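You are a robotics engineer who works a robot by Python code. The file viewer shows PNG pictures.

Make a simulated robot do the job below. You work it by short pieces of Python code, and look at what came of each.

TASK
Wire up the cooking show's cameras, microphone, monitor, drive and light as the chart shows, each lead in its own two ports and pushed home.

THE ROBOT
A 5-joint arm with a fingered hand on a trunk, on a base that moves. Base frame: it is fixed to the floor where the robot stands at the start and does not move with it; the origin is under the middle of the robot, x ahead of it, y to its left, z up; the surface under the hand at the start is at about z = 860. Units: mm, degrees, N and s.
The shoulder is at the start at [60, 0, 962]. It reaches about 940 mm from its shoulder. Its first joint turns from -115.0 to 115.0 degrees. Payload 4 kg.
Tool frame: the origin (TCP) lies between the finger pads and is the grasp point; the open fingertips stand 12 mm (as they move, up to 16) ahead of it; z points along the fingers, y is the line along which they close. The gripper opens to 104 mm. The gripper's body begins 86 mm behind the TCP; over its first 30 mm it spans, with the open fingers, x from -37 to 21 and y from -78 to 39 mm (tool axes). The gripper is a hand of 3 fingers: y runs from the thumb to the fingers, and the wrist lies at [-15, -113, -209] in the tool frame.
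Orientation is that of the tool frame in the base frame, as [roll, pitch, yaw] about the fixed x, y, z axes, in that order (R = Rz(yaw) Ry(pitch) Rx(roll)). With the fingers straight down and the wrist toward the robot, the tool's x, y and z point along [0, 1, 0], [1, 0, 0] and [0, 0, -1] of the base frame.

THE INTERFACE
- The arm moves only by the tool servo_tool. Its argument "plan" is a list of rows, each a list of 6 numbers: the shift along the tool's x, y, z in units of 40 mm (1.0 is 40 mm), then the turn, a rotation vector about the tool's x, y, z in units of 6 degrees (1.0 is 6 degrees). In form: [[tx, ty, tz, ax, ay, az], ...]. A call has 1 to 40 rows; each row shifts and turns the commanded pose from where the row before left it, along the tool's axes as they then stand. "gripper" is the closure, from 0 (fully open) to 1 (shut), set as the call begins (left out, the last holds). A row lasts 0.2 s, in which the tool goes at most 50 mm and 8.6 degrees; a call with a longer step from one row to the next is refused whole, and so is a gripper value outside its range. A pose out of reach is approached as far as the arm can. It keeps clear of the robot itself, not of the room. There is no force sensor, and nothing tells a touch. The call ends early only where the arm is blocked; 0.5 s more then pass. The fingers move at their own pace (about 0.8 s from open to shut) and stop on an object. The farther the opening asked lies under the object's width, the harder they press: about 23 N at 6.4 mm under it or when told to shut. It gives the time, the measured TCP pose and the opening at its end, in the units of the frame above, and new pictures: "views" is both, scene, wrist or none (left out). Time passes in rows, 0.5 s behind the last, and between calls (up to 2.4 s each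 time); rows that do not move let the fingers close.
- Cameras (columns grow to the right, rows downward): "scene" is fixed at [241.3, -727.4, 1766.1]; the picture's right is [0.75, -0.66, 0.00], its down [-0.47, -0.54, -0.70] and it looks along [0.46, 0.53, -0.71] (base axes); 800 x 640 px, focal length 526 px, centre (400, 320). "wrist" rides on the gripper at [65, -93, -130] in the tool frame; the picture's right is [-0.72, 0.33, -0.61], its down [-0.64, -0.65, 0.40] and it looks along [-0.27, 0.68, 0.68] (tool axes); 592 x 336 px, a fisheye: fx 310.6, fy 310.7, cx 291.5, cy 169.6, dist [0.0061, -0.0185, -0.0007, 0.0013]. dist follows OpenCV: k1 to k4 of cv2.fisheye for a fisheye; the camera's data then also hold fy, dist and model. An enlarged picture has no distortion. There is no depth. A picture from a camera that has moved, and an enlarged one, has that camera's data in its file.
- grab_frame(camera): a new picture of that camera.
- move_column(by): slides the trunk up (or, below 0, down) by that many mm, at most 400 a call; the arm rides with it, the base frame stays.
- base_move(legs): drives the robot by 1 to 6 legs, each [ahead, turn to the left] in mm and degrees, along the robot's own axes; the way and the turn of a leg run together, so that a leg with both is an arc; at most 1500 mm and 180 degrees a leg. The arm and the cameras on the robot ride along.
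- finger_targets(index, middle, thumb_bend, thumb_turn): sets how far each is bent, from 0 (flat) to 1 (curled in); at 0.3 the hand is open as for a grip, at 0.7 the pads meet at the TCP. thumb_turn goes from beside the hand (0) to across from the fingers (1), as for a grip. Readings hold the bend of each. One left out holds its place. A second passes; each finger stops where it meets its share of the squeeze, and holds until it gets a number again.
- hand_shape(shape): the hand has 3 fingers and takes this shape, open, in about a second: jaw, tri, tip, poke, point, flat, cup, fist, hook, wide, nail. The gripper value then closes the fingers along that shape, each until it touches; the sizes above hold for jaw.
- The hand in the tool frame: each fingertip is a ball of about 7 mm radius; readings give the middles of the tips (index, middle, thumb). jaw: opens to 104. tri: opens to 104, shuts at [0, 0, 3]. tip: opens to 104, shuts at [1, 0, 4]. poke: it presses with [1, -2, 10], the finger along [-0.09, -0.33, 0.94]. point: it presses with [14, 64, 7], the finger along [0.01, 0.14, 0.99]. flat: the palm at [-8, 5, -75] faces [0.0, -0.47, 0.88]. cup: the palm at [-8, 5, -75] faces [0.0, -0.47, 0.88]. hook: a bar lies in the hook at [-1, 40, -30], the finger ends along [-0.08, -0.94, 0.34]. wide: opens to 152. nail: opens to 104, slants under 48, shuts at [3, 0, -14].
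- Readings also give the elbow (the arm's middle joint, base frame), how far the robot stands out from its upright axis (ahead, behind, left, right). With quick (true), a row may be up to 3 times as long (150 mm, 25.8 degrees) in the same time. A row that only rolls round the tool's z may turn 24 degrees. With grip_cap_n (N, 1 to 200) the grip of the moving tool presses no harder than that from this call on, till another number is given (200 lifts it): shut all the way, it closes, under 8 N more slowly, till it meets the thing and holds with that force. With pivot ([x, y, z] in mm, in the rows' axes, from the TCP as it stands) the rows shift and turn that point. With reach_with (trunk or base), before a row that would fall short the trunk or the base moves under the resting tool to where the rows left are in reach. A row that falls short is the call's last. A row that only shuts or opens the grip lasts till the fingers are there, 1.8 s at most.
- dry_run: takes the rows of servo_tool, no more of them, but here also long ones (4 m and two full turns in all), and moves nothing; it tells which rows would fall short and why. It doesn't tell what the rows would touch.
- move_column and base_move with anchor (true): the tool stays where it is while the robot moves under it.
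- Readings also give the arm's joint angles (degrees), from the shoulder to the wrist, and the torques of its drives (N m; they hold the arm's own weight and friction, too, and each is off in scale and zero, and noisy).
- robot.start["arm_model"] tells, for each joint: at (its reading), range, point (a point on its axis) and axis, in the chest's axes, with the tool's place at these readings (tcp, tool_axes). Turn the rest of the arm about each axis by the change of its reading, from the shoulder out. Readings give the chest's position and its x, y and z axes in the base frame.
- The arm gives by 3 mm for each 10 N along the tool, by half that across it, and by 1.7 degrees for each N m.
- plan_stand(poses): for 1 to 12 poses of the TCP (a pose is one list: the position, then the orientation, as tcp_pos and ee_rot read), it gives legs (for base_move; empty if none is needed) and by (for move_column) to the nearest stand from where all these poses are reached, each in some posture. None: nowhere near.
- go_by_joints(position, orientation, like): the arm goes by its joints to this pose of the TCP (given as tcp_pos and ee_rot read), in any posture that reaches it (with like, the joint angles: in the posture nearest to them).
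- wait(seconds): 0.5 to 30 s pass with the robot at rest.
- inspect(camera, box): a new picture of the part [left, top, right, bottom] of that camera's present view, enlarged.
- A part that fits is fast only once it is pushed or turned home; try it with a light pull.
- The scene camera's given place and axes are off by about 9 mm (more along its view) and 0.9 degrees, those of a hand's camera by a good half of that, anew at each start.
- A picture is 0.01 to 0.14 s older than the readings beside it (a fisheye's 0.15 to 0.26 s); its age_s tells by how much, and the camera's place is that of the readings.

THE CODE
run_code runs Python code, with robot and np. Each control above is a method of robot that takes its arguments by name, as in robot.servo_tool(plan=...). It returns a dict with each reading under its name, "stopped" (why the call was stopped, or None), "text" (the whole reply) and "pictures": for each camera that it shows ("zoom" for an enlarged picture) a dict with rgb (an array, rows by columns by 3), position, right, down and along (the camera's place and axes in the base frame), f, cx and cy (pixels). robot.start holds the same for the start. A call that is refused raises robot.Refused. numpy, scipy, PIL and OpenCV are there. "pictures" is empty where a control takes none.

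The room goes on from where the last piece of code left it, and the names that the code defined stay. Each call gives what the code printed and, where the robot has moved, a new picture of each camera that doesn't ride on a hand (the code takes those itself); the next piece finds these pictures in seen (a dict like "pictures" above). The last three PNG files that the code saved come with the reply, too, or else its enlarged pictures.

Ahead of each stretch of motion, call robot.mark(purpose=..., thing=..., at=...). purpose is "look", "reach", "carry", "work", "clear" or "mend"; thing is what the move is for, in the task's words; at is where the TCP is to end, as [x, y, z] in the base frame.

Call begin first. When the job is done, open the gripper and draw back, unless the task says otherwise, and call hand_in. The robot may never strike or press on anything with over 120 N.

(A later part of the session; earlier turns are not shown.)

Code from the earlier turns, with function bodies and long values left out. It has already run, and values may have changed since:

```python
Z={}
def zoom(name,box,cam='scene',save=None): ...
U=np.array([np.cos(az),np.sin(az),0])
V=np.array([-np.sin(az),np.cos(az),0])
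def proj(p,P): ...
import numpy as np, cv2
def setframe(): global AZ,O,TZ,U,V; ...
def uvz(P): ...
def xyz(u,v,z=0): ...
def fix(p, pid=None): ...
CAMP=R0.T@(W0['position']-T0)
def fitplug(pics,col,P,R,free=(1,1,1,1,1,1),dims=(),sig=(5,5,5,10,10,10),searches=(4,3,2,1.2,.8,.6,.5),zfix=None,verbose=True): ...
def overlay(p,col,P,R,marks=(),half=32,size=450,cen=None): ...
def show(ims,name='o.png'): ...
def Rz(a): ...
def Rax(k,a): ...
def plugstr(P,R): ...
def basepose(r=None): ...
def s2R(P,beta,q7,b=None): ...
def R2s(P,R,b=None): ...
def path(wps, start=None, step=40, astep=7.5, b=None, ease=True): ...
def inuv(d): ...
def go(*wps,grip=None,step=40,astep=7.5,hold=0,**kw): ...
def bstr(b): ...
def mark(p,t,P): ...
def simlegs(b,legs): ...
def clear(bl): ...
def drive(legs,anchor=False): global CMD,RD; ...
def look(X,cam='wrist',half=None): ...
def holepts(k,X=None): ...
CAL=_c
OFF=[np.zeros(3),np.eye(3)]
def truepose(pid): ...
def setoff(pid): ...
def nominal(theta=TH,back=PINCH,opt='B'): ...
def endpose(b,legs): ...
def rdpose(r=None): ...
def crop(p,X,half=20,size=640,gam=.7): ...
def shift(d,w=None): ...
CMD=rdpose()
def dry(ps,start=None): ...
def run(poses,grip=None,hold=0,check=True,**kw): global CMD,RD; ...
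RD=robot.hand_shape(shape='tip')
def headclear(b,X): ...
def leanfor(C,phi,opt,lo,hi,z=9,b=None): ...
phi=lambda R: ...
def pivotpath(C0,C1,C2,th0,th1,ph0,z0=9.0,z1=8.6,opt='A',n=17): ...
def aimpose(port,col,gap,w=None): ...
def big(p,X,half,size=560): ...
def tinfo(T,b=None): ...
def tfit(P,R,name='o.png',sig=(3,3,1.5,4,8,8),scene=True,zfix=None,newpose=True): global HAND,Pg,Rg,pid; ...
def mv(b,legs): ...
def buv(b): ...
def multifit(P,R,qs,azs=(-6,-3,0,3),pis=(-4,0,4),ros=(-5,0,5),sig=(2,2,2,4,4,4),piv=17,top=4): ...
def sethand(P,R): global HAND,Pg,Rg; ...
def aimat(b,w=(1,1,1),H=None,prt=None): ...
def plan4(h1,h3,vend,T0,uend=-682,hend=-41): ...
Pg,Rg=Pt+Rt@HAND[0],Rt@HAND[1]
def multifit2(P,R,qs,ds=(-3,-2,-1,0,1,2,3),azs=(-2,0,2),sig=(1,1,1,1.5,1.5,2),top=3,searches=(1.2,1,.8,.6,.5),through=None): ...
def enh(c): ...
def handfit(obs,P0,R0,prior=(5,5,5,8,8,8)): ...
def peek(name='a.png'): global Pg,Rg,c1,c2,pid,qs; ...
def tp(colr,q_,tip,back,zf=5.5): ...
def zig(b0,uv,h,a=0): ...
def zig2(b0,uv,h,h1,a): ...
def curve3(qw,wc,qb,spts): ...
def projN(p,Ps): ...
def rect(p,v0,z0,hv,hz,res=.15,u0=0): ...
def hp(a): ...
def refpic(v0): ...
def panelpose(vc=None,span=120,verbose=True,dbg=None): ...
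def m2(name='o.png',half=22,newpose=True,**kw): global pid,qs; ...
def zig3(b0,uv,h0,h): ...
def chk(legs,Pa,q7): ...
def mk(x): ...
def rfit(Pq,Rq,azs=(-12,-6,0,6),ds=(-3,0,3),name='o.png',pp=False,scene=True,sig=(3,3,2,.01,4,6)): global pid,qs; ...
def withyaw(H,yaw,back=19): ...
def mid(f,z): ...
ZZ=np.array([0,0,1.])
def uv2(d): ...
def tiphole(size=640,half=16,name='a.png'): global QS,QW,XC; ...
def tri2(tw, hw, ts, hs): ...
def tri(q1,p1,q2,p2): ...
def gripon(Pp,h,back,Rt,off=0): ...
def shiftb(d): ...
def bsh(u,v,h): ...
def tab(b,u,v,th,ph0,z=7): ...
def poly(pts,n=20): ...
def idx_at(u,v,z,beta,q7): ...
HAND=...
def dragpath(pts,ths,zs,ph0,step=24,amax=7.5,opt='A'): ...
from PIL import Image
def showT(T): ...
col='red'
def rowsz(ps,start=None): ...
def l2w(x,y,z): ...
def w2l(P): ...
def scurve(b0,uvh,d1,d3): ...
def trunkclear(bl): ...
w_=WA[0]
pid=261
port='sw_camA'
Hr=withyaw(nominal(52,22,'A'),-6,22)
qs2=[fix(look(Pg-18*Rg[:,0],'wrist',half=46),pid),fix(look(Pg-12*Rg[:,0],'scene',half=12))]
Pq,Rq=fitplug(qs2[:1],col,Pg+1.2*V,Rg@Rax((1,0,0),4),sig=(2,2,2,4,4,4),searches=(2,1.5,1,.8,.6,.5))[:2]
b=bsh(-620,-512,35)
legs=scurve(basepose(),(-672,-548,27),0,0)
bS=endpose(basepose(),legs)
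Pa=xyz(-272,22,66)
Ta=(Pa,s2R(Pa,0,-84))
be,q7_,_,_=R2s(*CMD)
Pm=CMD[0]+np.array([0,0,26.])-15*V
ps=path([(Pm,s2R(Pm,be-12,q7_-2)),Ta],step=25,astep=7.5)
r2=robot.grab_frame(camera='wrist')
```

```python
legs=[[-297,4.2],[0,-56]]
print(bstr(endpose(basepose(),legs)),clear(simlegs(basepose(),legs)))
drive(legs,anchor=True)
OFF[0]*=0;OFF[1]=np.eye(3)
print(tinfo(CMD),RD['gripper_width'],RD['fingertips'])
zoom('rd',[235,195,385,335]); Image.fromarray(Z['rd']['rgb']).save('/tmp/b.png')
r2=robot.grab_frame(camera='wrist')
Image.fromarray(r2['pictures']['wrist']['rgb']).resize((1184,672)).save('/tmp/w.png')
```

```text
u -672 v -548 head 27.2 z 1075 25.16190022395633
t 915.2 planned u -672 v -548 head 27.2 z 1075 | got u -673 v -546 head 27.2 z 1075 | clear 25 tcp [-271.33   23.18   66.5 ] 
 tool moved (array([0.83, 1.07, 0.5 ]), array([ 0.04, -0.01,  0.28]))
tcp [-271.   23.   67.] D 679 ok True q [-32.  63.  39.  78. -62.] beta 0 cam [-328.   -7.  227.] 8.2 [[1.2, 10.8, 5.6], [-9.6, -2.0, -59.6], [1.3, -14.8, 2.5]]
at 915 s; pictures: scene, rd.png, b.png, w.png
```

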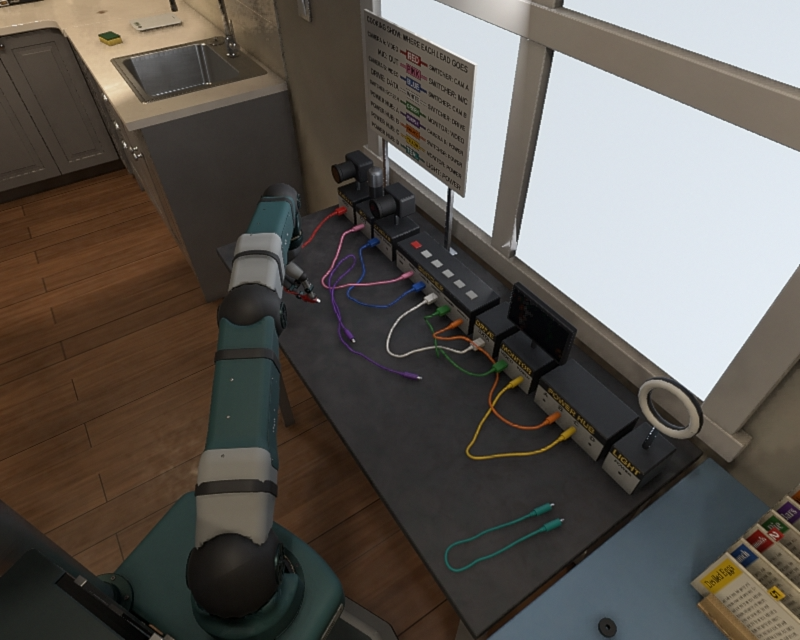

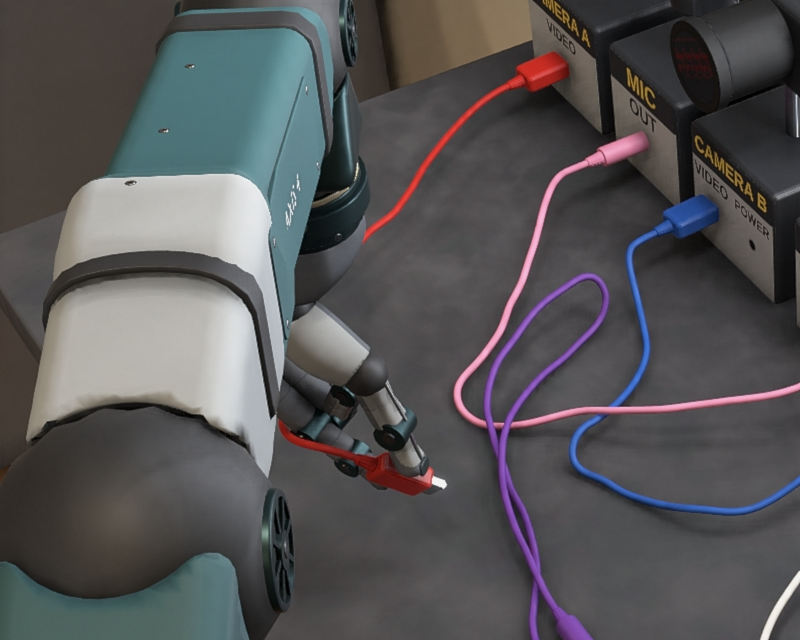

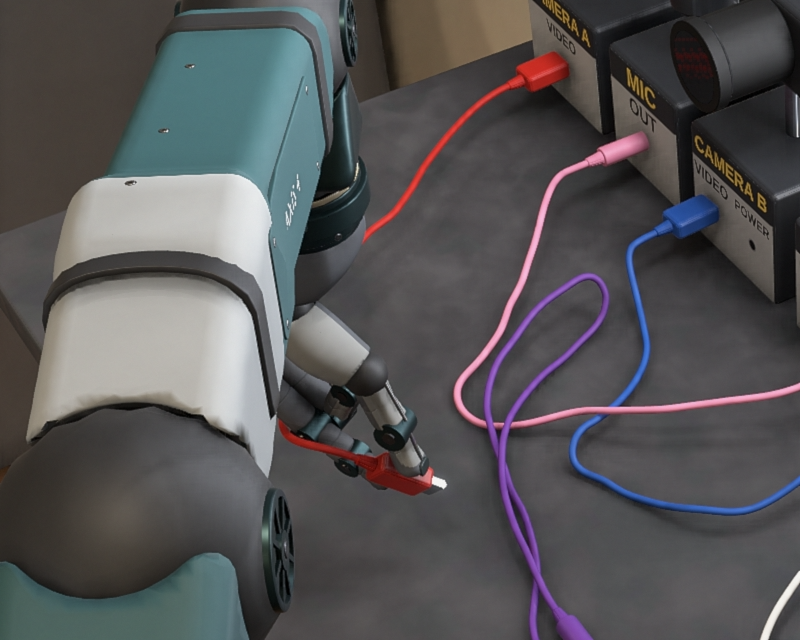

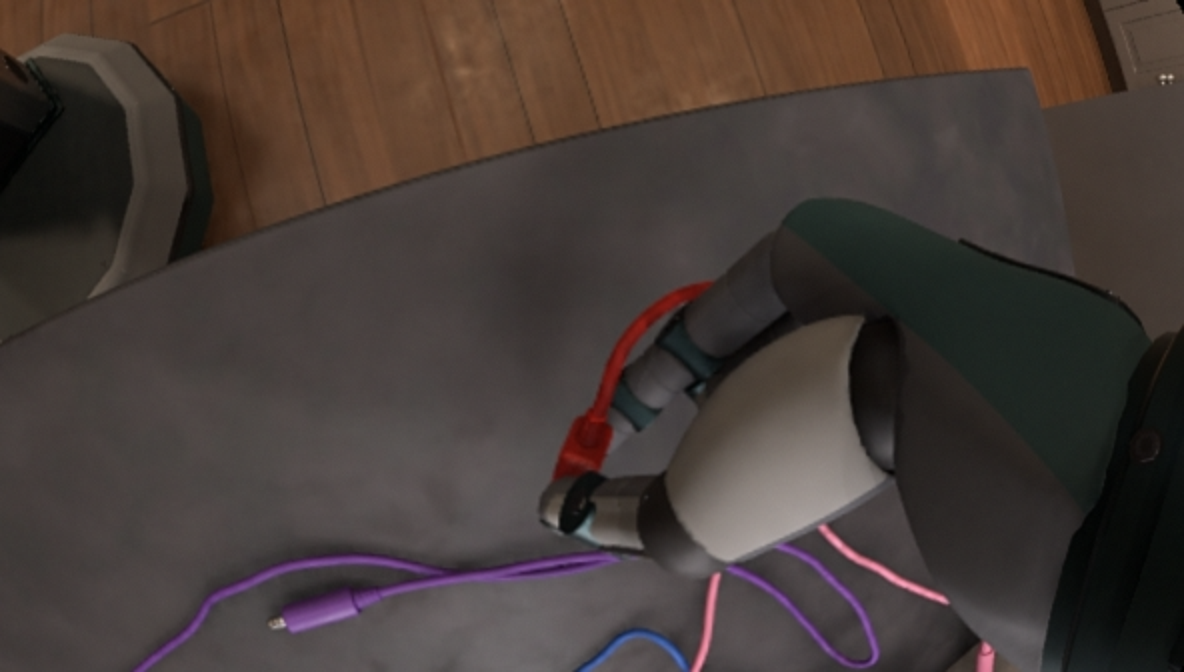

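```python
Lp=CAL['L'][port]
T=aimpose(port,col,11)
print(tinfo(T))
be,q7_,_,_=R2s(*T)
P2_=T[0]-22*U+np.array([0,0,12.]); P1_=T[0]-90*U+np.array([0,0,42.])
ps=path([(P1_,s2R(P1_,be-18,q7_)),(P2_,s2R(P2_,be-3,q7_)),T],step=28); print(len(ps),dry(ps))
mark('carry','red lead, plug to switcher cam A',Lp)
run(ps,hold=3)
m2('a.png')
```

```text
aim uvz [-19.98  39.06  30.97] az -2.7 pitch 2.1 roll -1.2 601
tcp [-42.  43.  35.] D 601 ok True q [-19.  59.  73. -20. -66.] beta 68 cam [-181.  -59.   43.]
12 every row is in reach
t 918.3 tcp uvz [-44.03  44.34  33.98] err [-1.91  1.69 -0.95] [-0.01 -0.07  0.3 ] late [-1.34  1.81 -0.65] w 8.1 
 panel pose 273 2 patches, dp [ 1.24 -1.09  0.45] [ 0.04 -0.   -0.02] rms 0.05 | ports: pose 273 0 ports, dp [0. 0. 0. 0. 0. 0.] max res 0.0
   n [35, 49] inl [31, 35] med [0.09, 0.2] uvz [-18.01  43.92  29.62] az -2.1 pitch 3.8 roll 1.3
   n [36, 49] inl [31, 33] med [0.09, 0.21] uvz [-18.09  43.86  29.65] az -2.0 pitch 3.8 roll 1.4
uvz [-18.01  43.92  29.62] az -2.1 pitch 3.8 roll 1.3  in hand: lean 53.6 yaw -5.0 [-9.2 -1.1 23.5]
 tips (back, y, above axis) [[21.5, 11.9, 2.3], [19.6, -14.1, 4.9]]
TIP [-9.04  4.96 -1.08] [-0.31, -18.53, 1.22, -4.81, 0.07, -0.67, -0.1]
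at 918 s; pictures: scene, a.png
```

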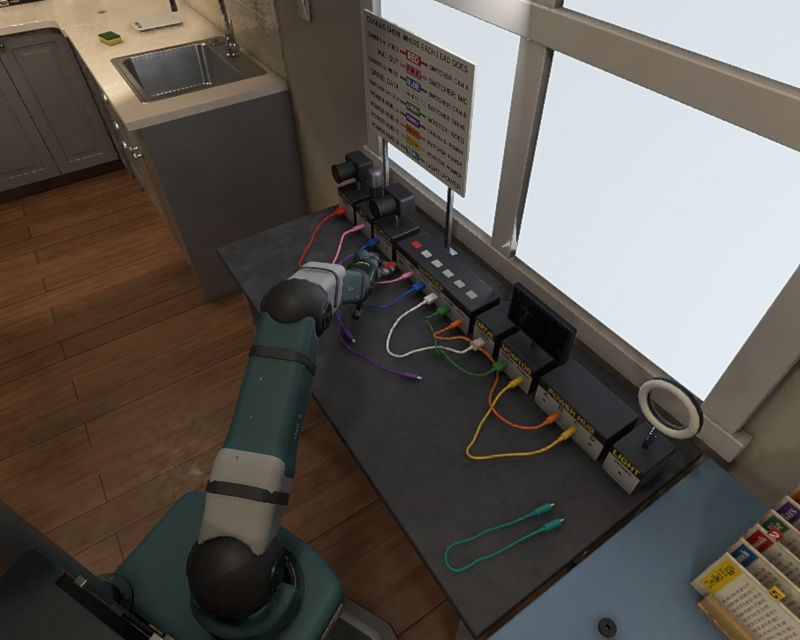

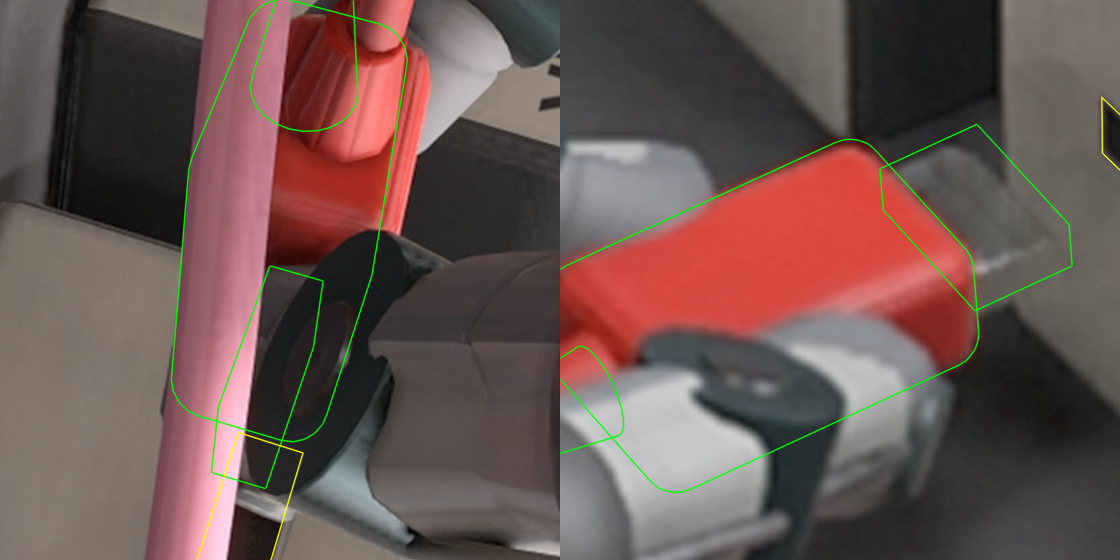

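```python
r2=robot.grab_frame(camera='wrist'); print(r2['text'][:60], tinfo(CMD))
Image.fromarray(r2['pictures']['wrist']['rgb']).resize((1184,672)).save('/tmp/w.png')
qw_=fix(look(Lp-35*U,'wrist',half=60),pid); qs_=fix(look(Lp-25*U,'scene',half=16))
cw=crop(qw_,Lp-35*U,half=32,size=800,gam=0.65); cs=crop(qs_,Lp-25*U,half=36,size=800,gam=0.65)
Image.fromarray(cw['rgb']).save('/tmp/a.png'); Image.fromarray(cs['rgb']).save('/tmp/b.png')
```

```text
taken tcp [-42.  43.  35.] D 601 ok True q [-19.  59.  73. -20. -66.] beta 68 cam [-181.  -59.   43.]
at 918 s; pictures: w.png, a.png, b.png
```

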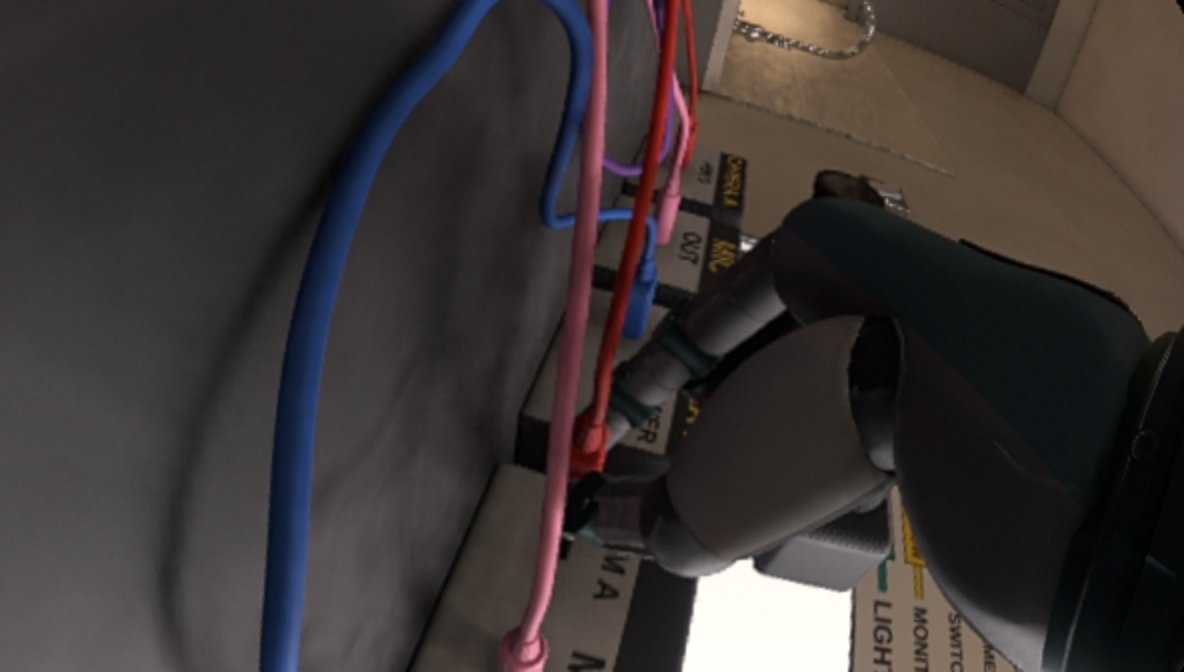

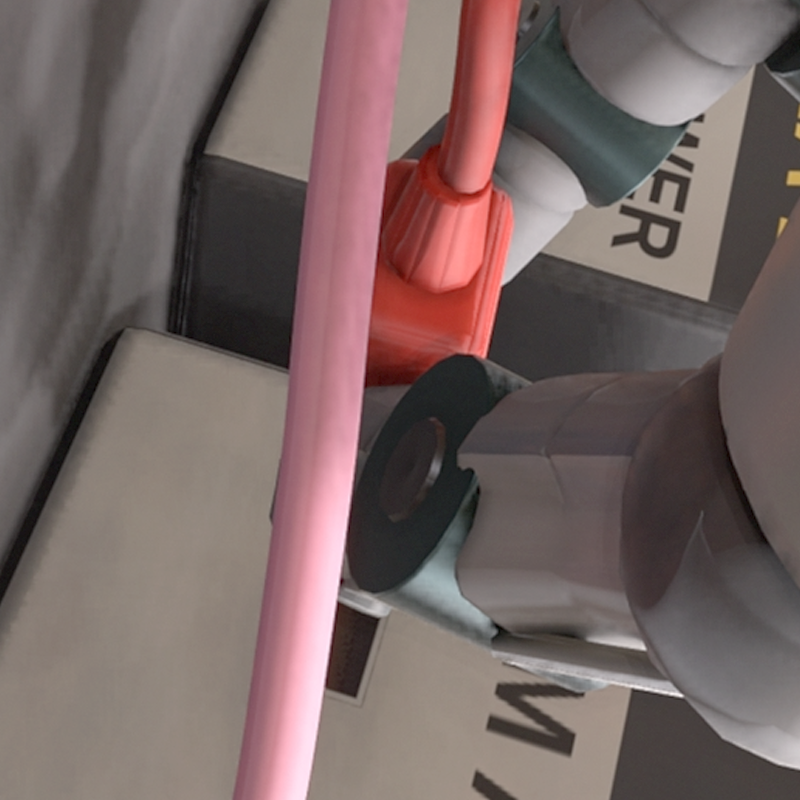

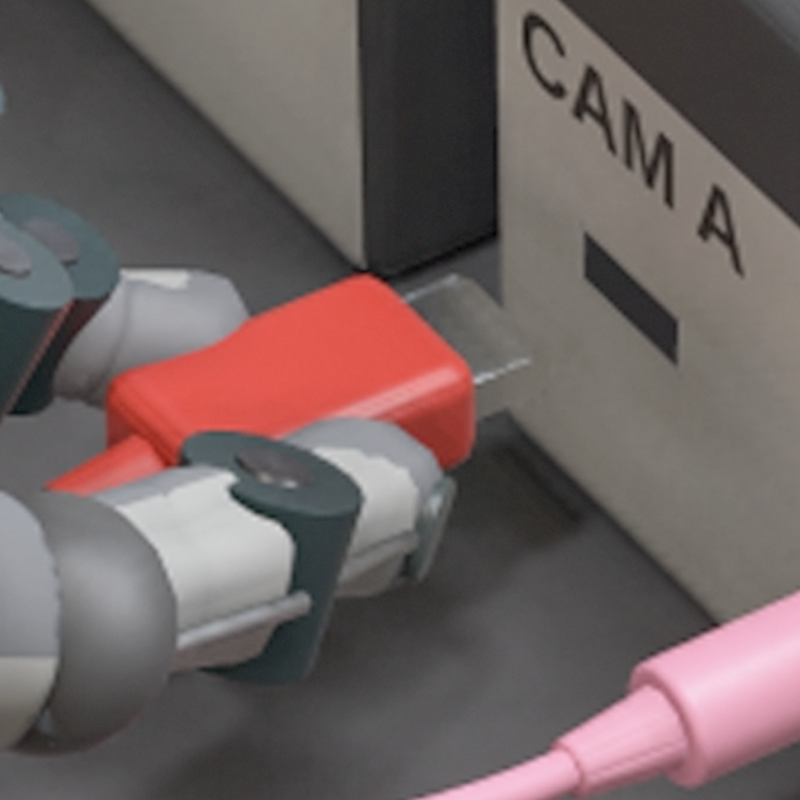

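```python
import cv2
def maskpink(q,dil=6,left=0):
    a=q['rgb'].astype(float); r,g_,b_=a[...,0],a[...,1],a[...,2]
    m=((r>g_*1.2)&(b_>g_*1.08)&(r>70)&(g_/np.maximum(r,1)>0.5)).astype(np.uint8)
    m=cv2.morphologyEx(m,cv2.MORPH_OPEN,np.ones((5,5),np.uint8))
    m=cv2.dilate(m,np.ones((2*dil+1,2*dil+1),np.uint8))
    for k in range(0,left,3): m[:,:-3]|=m[:,3:]
    q2=dict(q); im=q['rgb'].copy(); im[m>0]=(150,35,30); q2['rgb']=im; return q2
qw_=fix(look(Lp-35*U,'wrist',half=46),pid); qs_=fix(look(Lp-25*U,'scene',half=12))
qm=maskpink(qw_,dil=3,left=45)
out=[]
for pi in (-2,-6,-10):
  for az in (-6,-2,2):
    for ro in (-4,2):
      R0=Rz(AZ+az)@Rax((0,1,0),-pi)@Rax((1,0,0),ro)
      import io,contextlib
      f_=io.StringIO()
      with contextlib.redirect_stdout(f_):
        Pq,Rq=fitplug([qm,qs_],col,xyz(-19,42.5,30),R0,sig=(3,3,3,5,5,5),searches=(2.5,2,1.5,1,.8,.6,.5))[:2]
      s_=f_.getvalue().strip(); inl=sum(eval(s_.split('inl ')[1].split(' med')[0]))
      out.append((inl,s_[:60],Pq,Rq))
out.sort(key=lambda t:-t[0])
for o in out[:6]: print(o[0],o[1],plugstr(o[2],o[3]))
Pq,Rq=out[0][2:]
show([overlay(q_,col,Pq,Rq,marks=[holepts(port)],half=26,size=600) for q_ in (qw_,qs_)],'a.png')
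```

```text
62 fit red n [23, 43] inl [23, 39] med [0.05, 0.04] d [ 0.01 -1 uvz [-19.03  42.61  30.67] az -0.9 pitch 0.4 roll -4.2
62 fit red n [23, 43] inl [23, 39] med [0.05, 0.05] d [ 0.01 -1 uvz [-19.03  42.61  30.66] az -0.8 pitch 0.4 roll -4.1
62 fit red n [23, 43] inl [23, 39] med [0.05, 0.03] d [ 0.01 -0 uvz [-18.98  42.7   30.58] az -0.6 pitch 0.2 roll -4.2
62 fit red n [23, 43] inl [23, 39] med [0.06, 0.03] d [ 0.01 -0 uvz [-18.98  42.71  30.57] az -0.6 pitch 0.2 roll -4.1
62 fit red n [23, 43] inl [23, 39] med [0.05, 0.03] d [ 0.07  0 uvz [-18.94  42.79  30.51] az -0.4 pitch 0.0 roll -4.2
62 fit red n [23, 43] inl [23, 39] med [0.05, 0.03] d [ 0.1  -1 uvz [-18.97  42.72  30.56] az -0.6 pitch 0.2 roll -4.2
at 918 s; pictures: a.png
```

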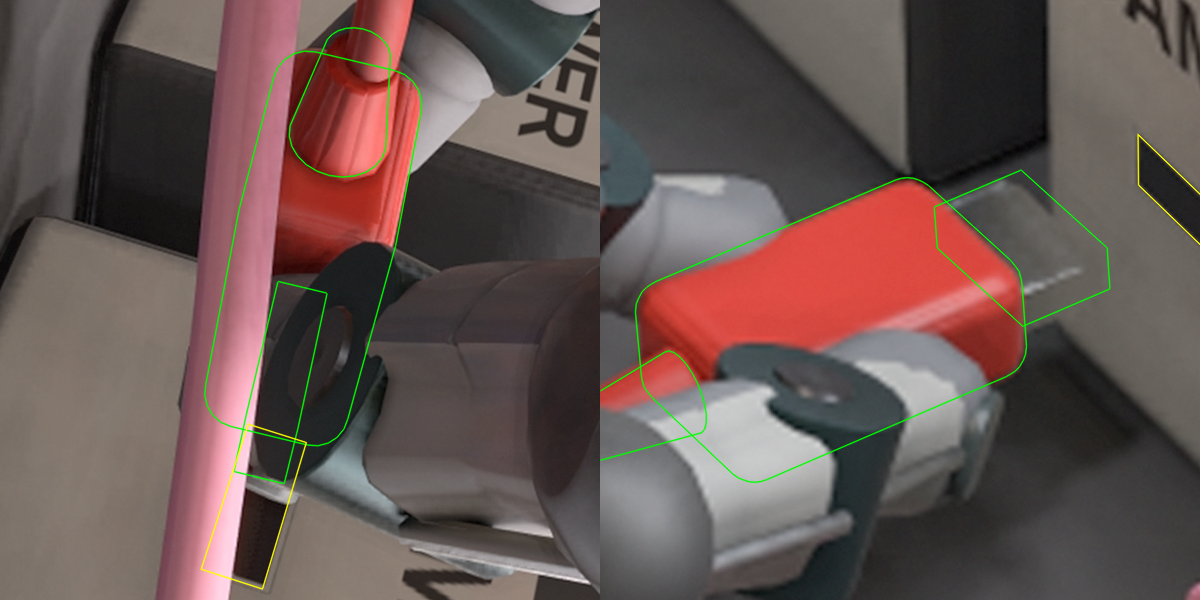

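```python
def fitm(P0,R0,name='a.png',azs=(-3,0,3),pis=(-2,2),newpose=True,left=45):
    global pid,Pg,Rg
    if newpose: pid=panelpose()
    qw_=fix(look(P0-16*R0[:,0],'wrist',half=46),pid); qs_=fix(look(P0-8*R0[:,0],'scene',half=12))
    qm=maskpink(qw_,dil=3,left=left); out=[]
    for pi in pis:
      for az in azs:
        f_=io.StringIO()
        with contextlib.redirect_stdout(f_):
            Pq,Rq=fitplug([qm,qs_],col,P0,Rz(az)@R0@Rax((0,1,0),-pi),sig=(2,2,2,3,4,4),searches=(2,1.5,1,.8,.6,.5))[:2]
        s_=f_.getvalue().strip(); out.append((sum(eval(s_.split('inl ')[1].split(' med')[0])),s_[:50],Pq,Rq))
    out.sort(key=lambda t:-t[0])
    for o in out[:3]: print(o[1],plugstr(o[2],o[3]),'tip',np.round(inuv(o[2]+9*o[3][:,0]-Lp),2))
    sethand(*out[0][2:]); Pg,Rg=out[0][2:]
    print(RD['joint torques'])
    show([overlay(q_,col,Pg,Rg,marks=[holepts(port)],half=22,size=600) for q_ in (qw_,qs_)],name)
sethand(Pq,Rq); setoff(pid)
T=aimpose(port,col,3.0); print(tinfo(T))
go(T,step=6,hold=3)
Tt=rdpose()
fitm(Tt[0]+OFF[0]*0+Tt[1]@HAND[0],Tt[1]@HAND[1])
```

```text
uvz [-19.03  42.61  30.67] az -0.9 pitch 0.4 roll -4.2  in hand: lean 57.2 yaw -4.0 [-9.6 -2.3 22. ]
 tips (back, y, above axis) [[20.5, 13.1, -0.2], [19.1, -12.9, 2.4]]
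off [-0.66  0.6  -0.5 ] [ 0.02 -0.07  0.29]
 aim uvz [-11.98  38.95  31.09] az -2.1 pitch 1.3 roll -0.8 600
tcp [-35.  39.  35.] D 600 ok True q [-18.  59.  74. -24. -64.] beta 71 cam [-177.  -60.   34.]
t 919.4 tcp uvz [-36.45  41.18  33.96] err [-1.33  1.9  -1.01] [ 0.03 -0.17  0.16] late [-1.05  0.79 -1.57] w 8.1 
 panel pose 274 4 patches, dp [ 0.95 -1.91  0.38] [ 0.03 -0.01 -0.02] rms 0.10 | ports: pose 274 0 ports, dp [0. 0. 0. 0. 0. 0.] max res 0.0
fit red n [41, 43] inl [38, 38] med [0.06, 0.09] d uvz [-11.15  39.13  31.02] az -2.5 pitch 3.5 roll 0.9 tip [-2.18  0.11  0.26]
fit red n [40, 42] inl [35, 40] med [0.06, 0.08] d uvz [-11.2   39.05  31.05] az -2.6 pitch 3.4 roll 1.4 tip [-2.23  0.02  0.28]
fit red n [41, 42] inl [38, 36] med [0.05, 0.09] d uvz [-11.16  39.05  31.04] az -3.0 pitch 3.6 roll 0.9 tip [-2.19 -0.05  0.3 ]
uvz [-11.15  39.13  31.02] az -2.5 pitch 3.5 roll 0.9  in hand: lean 55.1 yaw -4.0 [-9.8 -1.4 22.5]
 tips (back, y, above axis) [[20.9, 12.2, 0.7], [19.5, -13.8, 3.3]]
[-0.53, -18.13, 1.3, -4.84, 0.04, -0.72, -0.11]
at 919 s; pictures: scene, a.png
```

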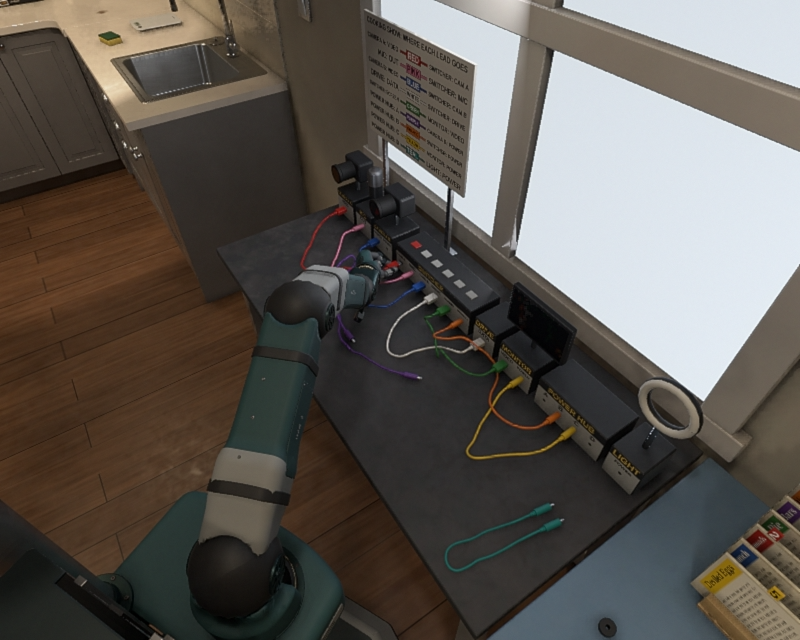

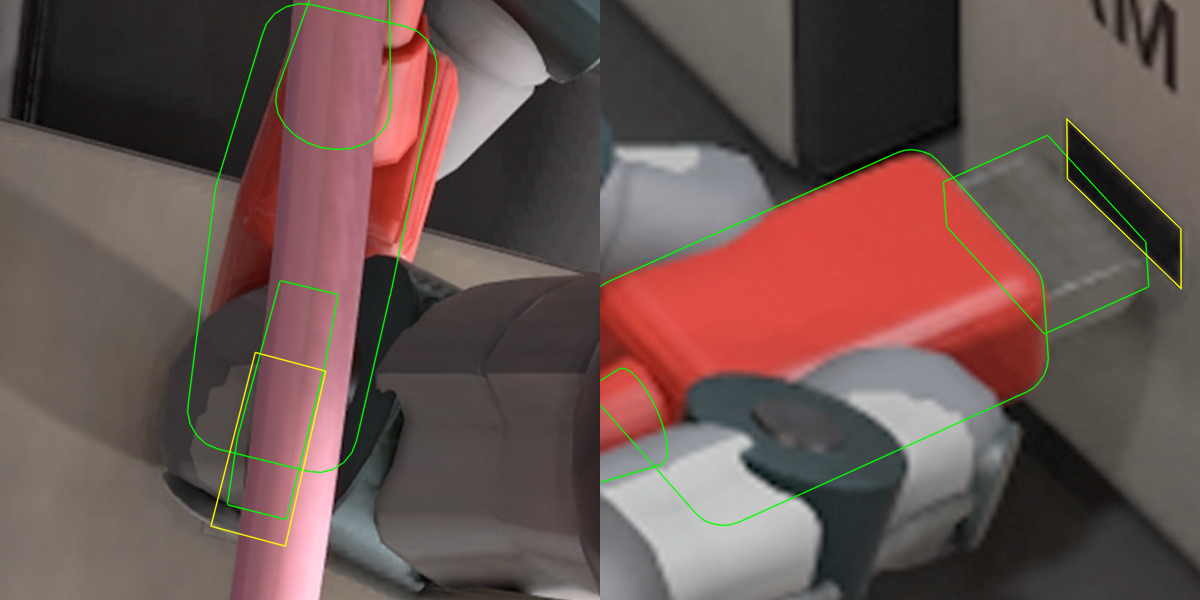

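```python
Tt=truepose(pid)
R0=Rz(AZ-2.1)@Rax((0,1,0),-0.5)@Rax((1,0,0),-0.8)
fitm(xyz(-11.6,38.2,31.6),R0,newpose=False,left=0,pis=(-2,0,2))
qs_=fix(look(Lp-14*U,'scene',half=10))
cs=crop(qs_,Lp-8*U,half=17,size=900,gam=0.7)
a=cs['rgb'].astype(float); lo,hi=np.percentile(a,2),np.percentile(a,80)
Image.fromarray(np.clip((a-lo)/(hi-lo)*255,0,255).astype(np.uint8)).save('/tmp/b.png')
print(proj(cs,Lp),np.array(proj(cs,Lp-U)[:2])-proj(cs,Lp)[:2],np.array(proj(cs,Lp+V)[:2])-proj(cs,Lp)[:2],np.array(proj(cs,Lp+ZZ)[:2])-proj(cs,Lp)[:2],uvz(Lp))
```

```text
fit red n [53, 40] inl [50, 37] med [0.06, 0.04] d uvz [-11.39  39.14  30.87] az 0.5 pitch -0.4 roll 2.1 tip [-2.4   0.59 -0.49]
fit red n [53, 40] inl [50, 37] med [0.06, 0.04] d uvz [-11.4   39.15  30.86] az 0.6 pitch -0.4 roll 2.1 tip [-2.4   0.62 -0.49]
fit red n [53, 40] inl [50, 37] med [0.06, 0.04] d uvz [-11.4   39.16  30.86] az 0.6 pitch -0.4 roll 2.1 tip [-2.41  0.63 -0.49]
uvz [-11.39  39.14  30.87] az 0.5 pitch -0.4 roll 2.1  in hand: lean 59.3 yaw -1.6 [-9.5 -1.4 22.4]
 tips (back, y, above axis) [[20.2, 12.2, -0.6], [20.1, -13.8, 1.9]]
[-0.53, -18.13, 1.3, -4.84, 0.04, -0.72, -0.11]
[626.18 373.36] [-21.98   9.56] [-14.65 -14.14] [ -0.12 -20.37] [ 0.01 38.63 31.3 ]
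at 919 s; pictures: a.png, b.png
```

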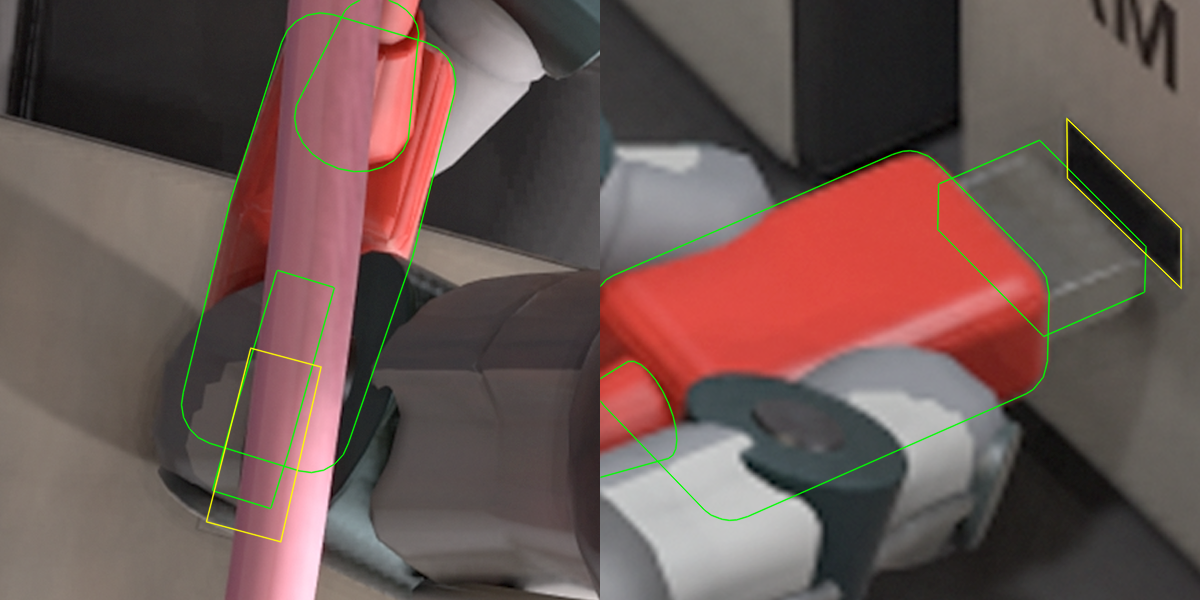

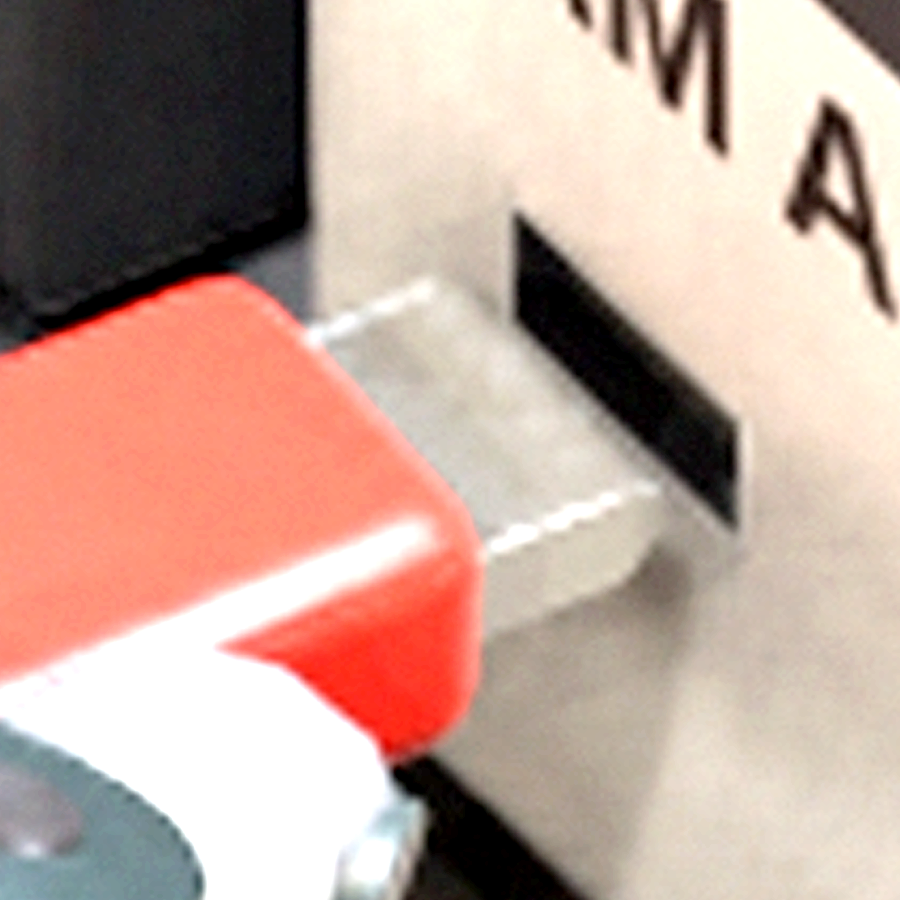

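```python
mark('work','red lead, plug into switcher cam A',Lp)
ps=[shift(uv2((0.6,-0.3,1.1)),w_)]*2+[shift(uv2((0.6+1.4*k,-0.3-0.12*k,1.1)),w_) for k in range(1,8)]
run(ps,hold=3)
fitm(xyz(-4.5,38.6,31.3),Rz(AZ),left=0,pis=(-2,0,2))
```

```text
t 921.9 tcp uvz [-28.22  39.89  35.43] err [-3.48  1.55 -0.52] [0.13 0.08 0.28] late [-0.38 -0.02 -0.6 ] w 6.8 
 panel pose 275 7 patches, dp [ 0.44 -0.43  0.77] [ 0.   -0.01 -0.01] rms 0.09 | ports: pose 275 1 ports, dp [-0.25  0.33  0.93  0.02 -0.01  0.01] max res 0.1
fit red n [41, 37] inl [36, 34] med [0.04, 0.05] d uvz [-4.92 39.38 31.76] az 0.3 pitch -2.7 roll 0.5 tip [4.07 0.81 0.03]
fit red n [41, 37] inl [36, 34] med [0.04, 0.05] d uvz [-4.93 39.4  31.76] az 0.4 pitch -2.7 roll 0.5 tip [4.06 0.84 0.03]
fit red n [41, 37] inl [36, 34] med [0.04, 0.04] d uvz [-4.91 39.37 31.76] az 0.2 pitch -2.7 roll 0.5 tip [4.07 0.78 0.04]
uvz [-4.92 39.38 31.76] az 0.3 pitch -2.7 roll 0.5  in hand: lean 61.7 yaw -1.7 [-8.  -1.3 21.8]
 tips (back, y, above axis) [[19.3, 11.0, -0.4], [18.9, -13.9, 2.1]]
[6.25, -19.18, 1.4, -5.85, 0.08, -1.12, -0.26]
at 922 s; pictures: scene, a.png
```

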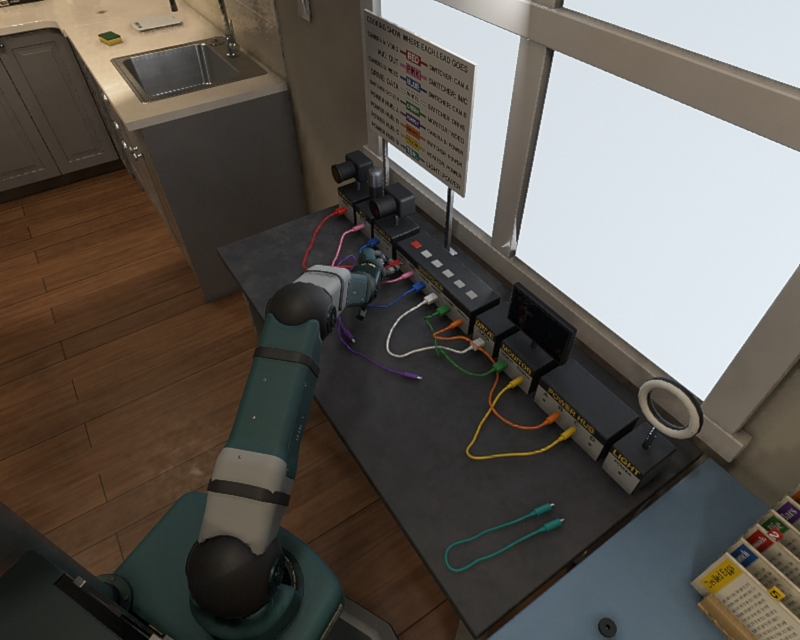

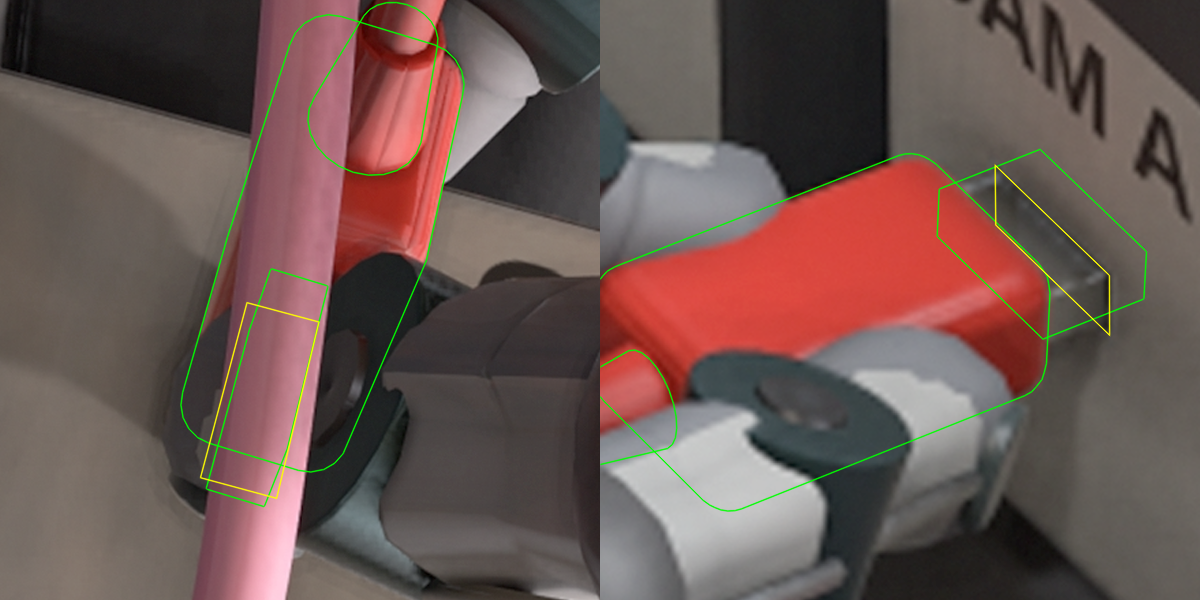

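```python
ps=[shift(uv2((1.25*k,-0.4*k,-0.25*k)),w_) for k in range(1,4)]
run(ps,hold=1)
e=inuv(rdpose()[0]-CMD[0]); print(e,RD['joint torques'])
fitm(xyz(-3.8,38.6,31.3),Rz(AZ),left=0,pis=(-2,1),azs=(-1,2))
```

```text
t 923.0 tcp uvz [-26.57  38.78  36.38] err [-5.57  1.54  1.24] [-0.02  0.32  0.3 ] late [-0.66 -1.02 -0.65] w 6.9 
[-5.57  1.54  1.24] [11.39, -18.45, 1.25, -6.37, 0.09, -1.15, -0.39]
 panel pose 276 7 patches, dp [-0.25 -0.01 -0.24] [ 0.   -0.01  0.01] rms 0.08 | ports: pose 276 1 ports, dp [ 0.23 -0.31  0.8   0.01 -0.01 -0.01] max res 0.0
fit red n [44, 37] inl [43, 35] med [0.04, 0.07] d uvz [-4.2  38.86 31.94] az 0.9 pitch -1.8 roll 0.9 tip [4.78 0.37 0.36]
fit red n [43, 36] inl [43, 34] med [0.06, 0.04] d uvz [-4.05 39.13 31.64] az 1.1 pitch -2.6 roll -0.0 tip [ 4.93  0.68 -0.06]
fit red n [43, 36] inl [43, 34] med [0.06, 0.03] d uvz [-4.04 39.17 31.61] az 1.2 pitch -2.6 roll -0.0 tip [ 4.94  0.74 -0.1 ]
uvz [-4.2  38.86 31.94] az 0.9 pitch -1.8 roll 0.9  in hand: lean 60.8 yaw -0.9 [-8.1 -1.  21.5]
 tips (back, y, above axis) [[18.9, 10.7, -0.4], [18.8, -14.2, 2.2]]
[11.39, -18.45, 1.25, -6.37, 0.09, -1.15, -0.39]
at 923 s; pictures: scene, a.png
```

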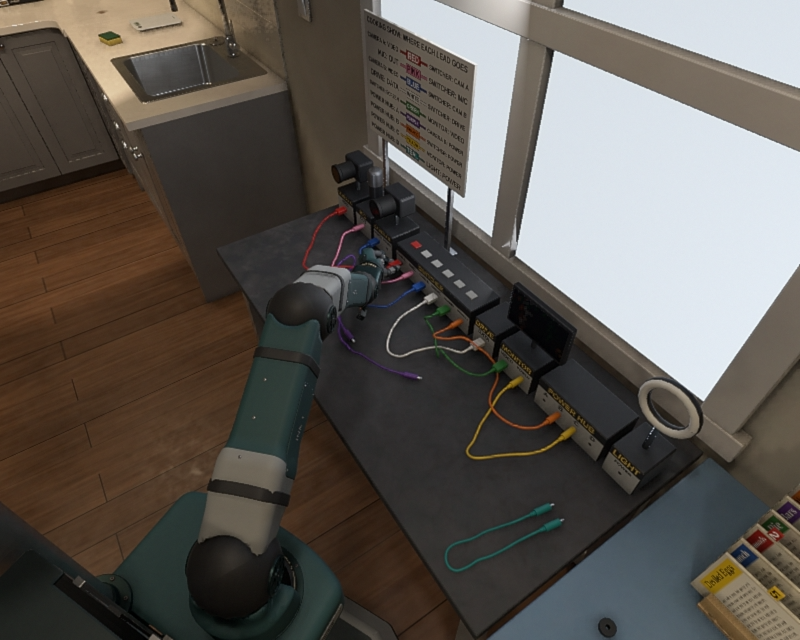

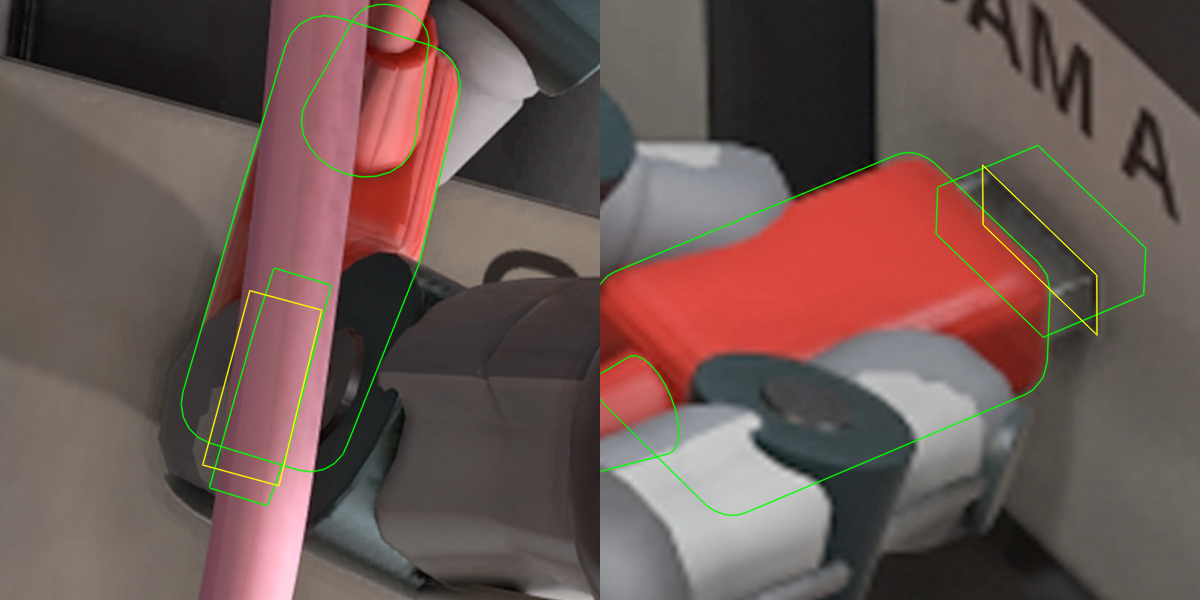

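```python
run([shift(uv2((-5.4,1.5,0.8)),w_)],hold=0)
HAND=nominal(55,26.0,'A')
T=aimpose(port,col,-4.9); T=(T[0]-1.8*ZZ+0.3*V,T[1]); print(tinfo(T),inuv(T[0]-CMD[0]))
ps=[CMD,CMD]+path([T],step=5,astep=3)
run(ps,grip=0.745,hold=2)
fitm(xyz(-4.0,38.6,31.0),Rz(AZ),left=0,pis=(0,3),azs=(-3,0,3))
```

```text
t 923.5 tcp uvz [-27.12  39.11  36.59] err [-0.73  0.47  0.59] [-0.03  0.22  0.14] late [-0.67 -1.01 -0.65] w 6.7 
 aim uvz [-4.09 38.32 31.58] az 2.0 pitch -1.8 roll 1.0 616
tcp [-32.  38.  35.] D 616 ok True q [-18.  59.  68.  -9. -65.] beta 62 cam [-172.  -61.   61.] [-5.92 -0.88 -0.53]
t 926.1 tcp uvz [-32.76  40.65  35.32] err [-0.45  2.9  -0.16] [ 0.17 -0.11  0.15] late [-0.09  0.25 -0.71] w 26.4 
 panel pose 277 0 patches, dp [0. 0. 0.] [0. 0. 0.] rms 0.00 | ports: pose 277 1 ports, dp [-1.39  2.13  0.77  0.02 -0.01  0.05] max res 0.1
fit red n [25, 54] inl [23, 54] med [0.06, 0.02] d uvz [-4.28 38.32 32.5 ] az 0.8 pitch -2.6 roll -2.2 tip [ 4.7  -0.18  0.79]
fit red n [30, 54] inl [25, 48] med [0.08, 0.05] d uvz [-4.19 37.87 32.98] az -1.8 pitch 0.3 roll -1.0 tip [ 4.8  -1.04  1.73]
fit red n [29, 55] inl [25, 48] med [0.09, 0.05] d uvz [-4.19 37.93 32.94] az -1.7 pitch 0.2 roll -0.9 tip [ 4.8  -0.96  1.67]
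uvz [-4.28 38.32 32.5 ] az 0.8 pitch -2.6 roll -2.2  in hand: lean 55.9 yaw -1.1 [-15.2  -5.3  26.1]
 tips (back, y, above axis) [[27.5, 26.9, -0.4], [27.1, -15.8, -0.2]]
[-0.33, -18.12, 1.4, -5.14, 0.05, -0.63, -0.09]
at 926 s; pictures: scene, a.png
```

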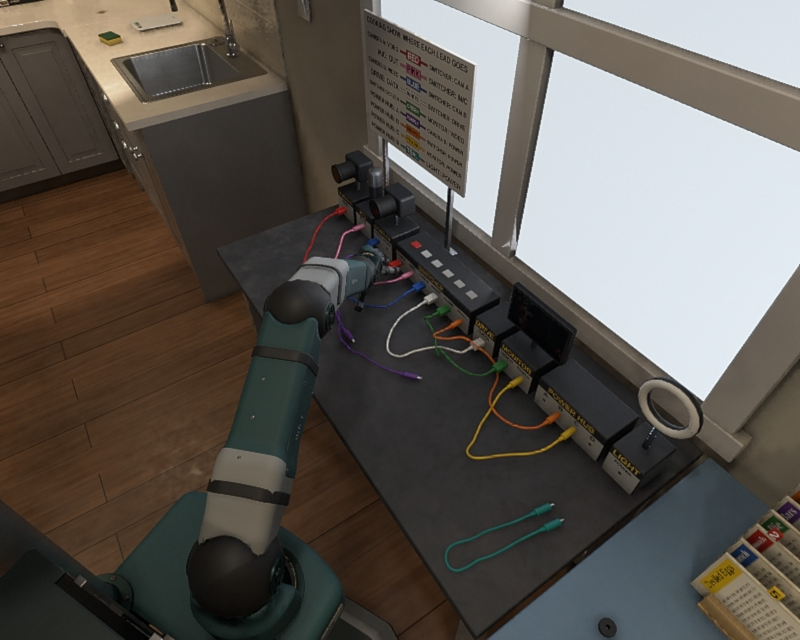

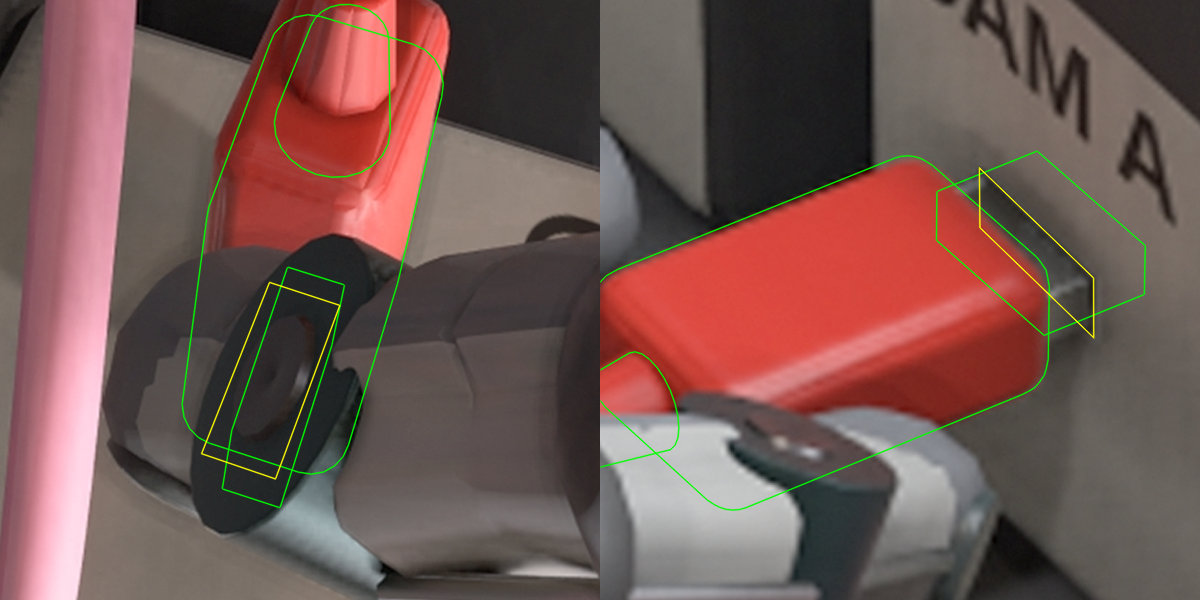

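```python
qw_=fix(look(Pg-22*Rg[:,0],'wrist',half=46),pid)
Pq,Rq=fitplug([qw_],col,Pg+3.5*V-0.5*ZZ,Rg,sig=(1.5,2,2,2,2,2),searches=(2.5,2,1.5,1,.8,.6,.5))[:2]
sethand(Pq,Rq)
show([overlay(qw_,col,Pq,Rq,half=24,size=600)],'a.png')
```

```text
fit red n [60] inl [60] med [0.04] d [-0.4   0.47 -0.14  2.29 -0.74 -0.89] sd [0.96 0.78 0.1  0.52 0.26 1.6 ]
uvz [-4.69 42.05 32.06] az -0.0 pitch -1.9 roll 0.1  in hand: lean 55.1 yaw -1.9 [-14.6  -1.5  26.2]
 tips (back, y, above axis) [[27.5, 23.1, 0.5], [26.5, -19.6, 0.7]]
at 926 s; pictures: a.png
```

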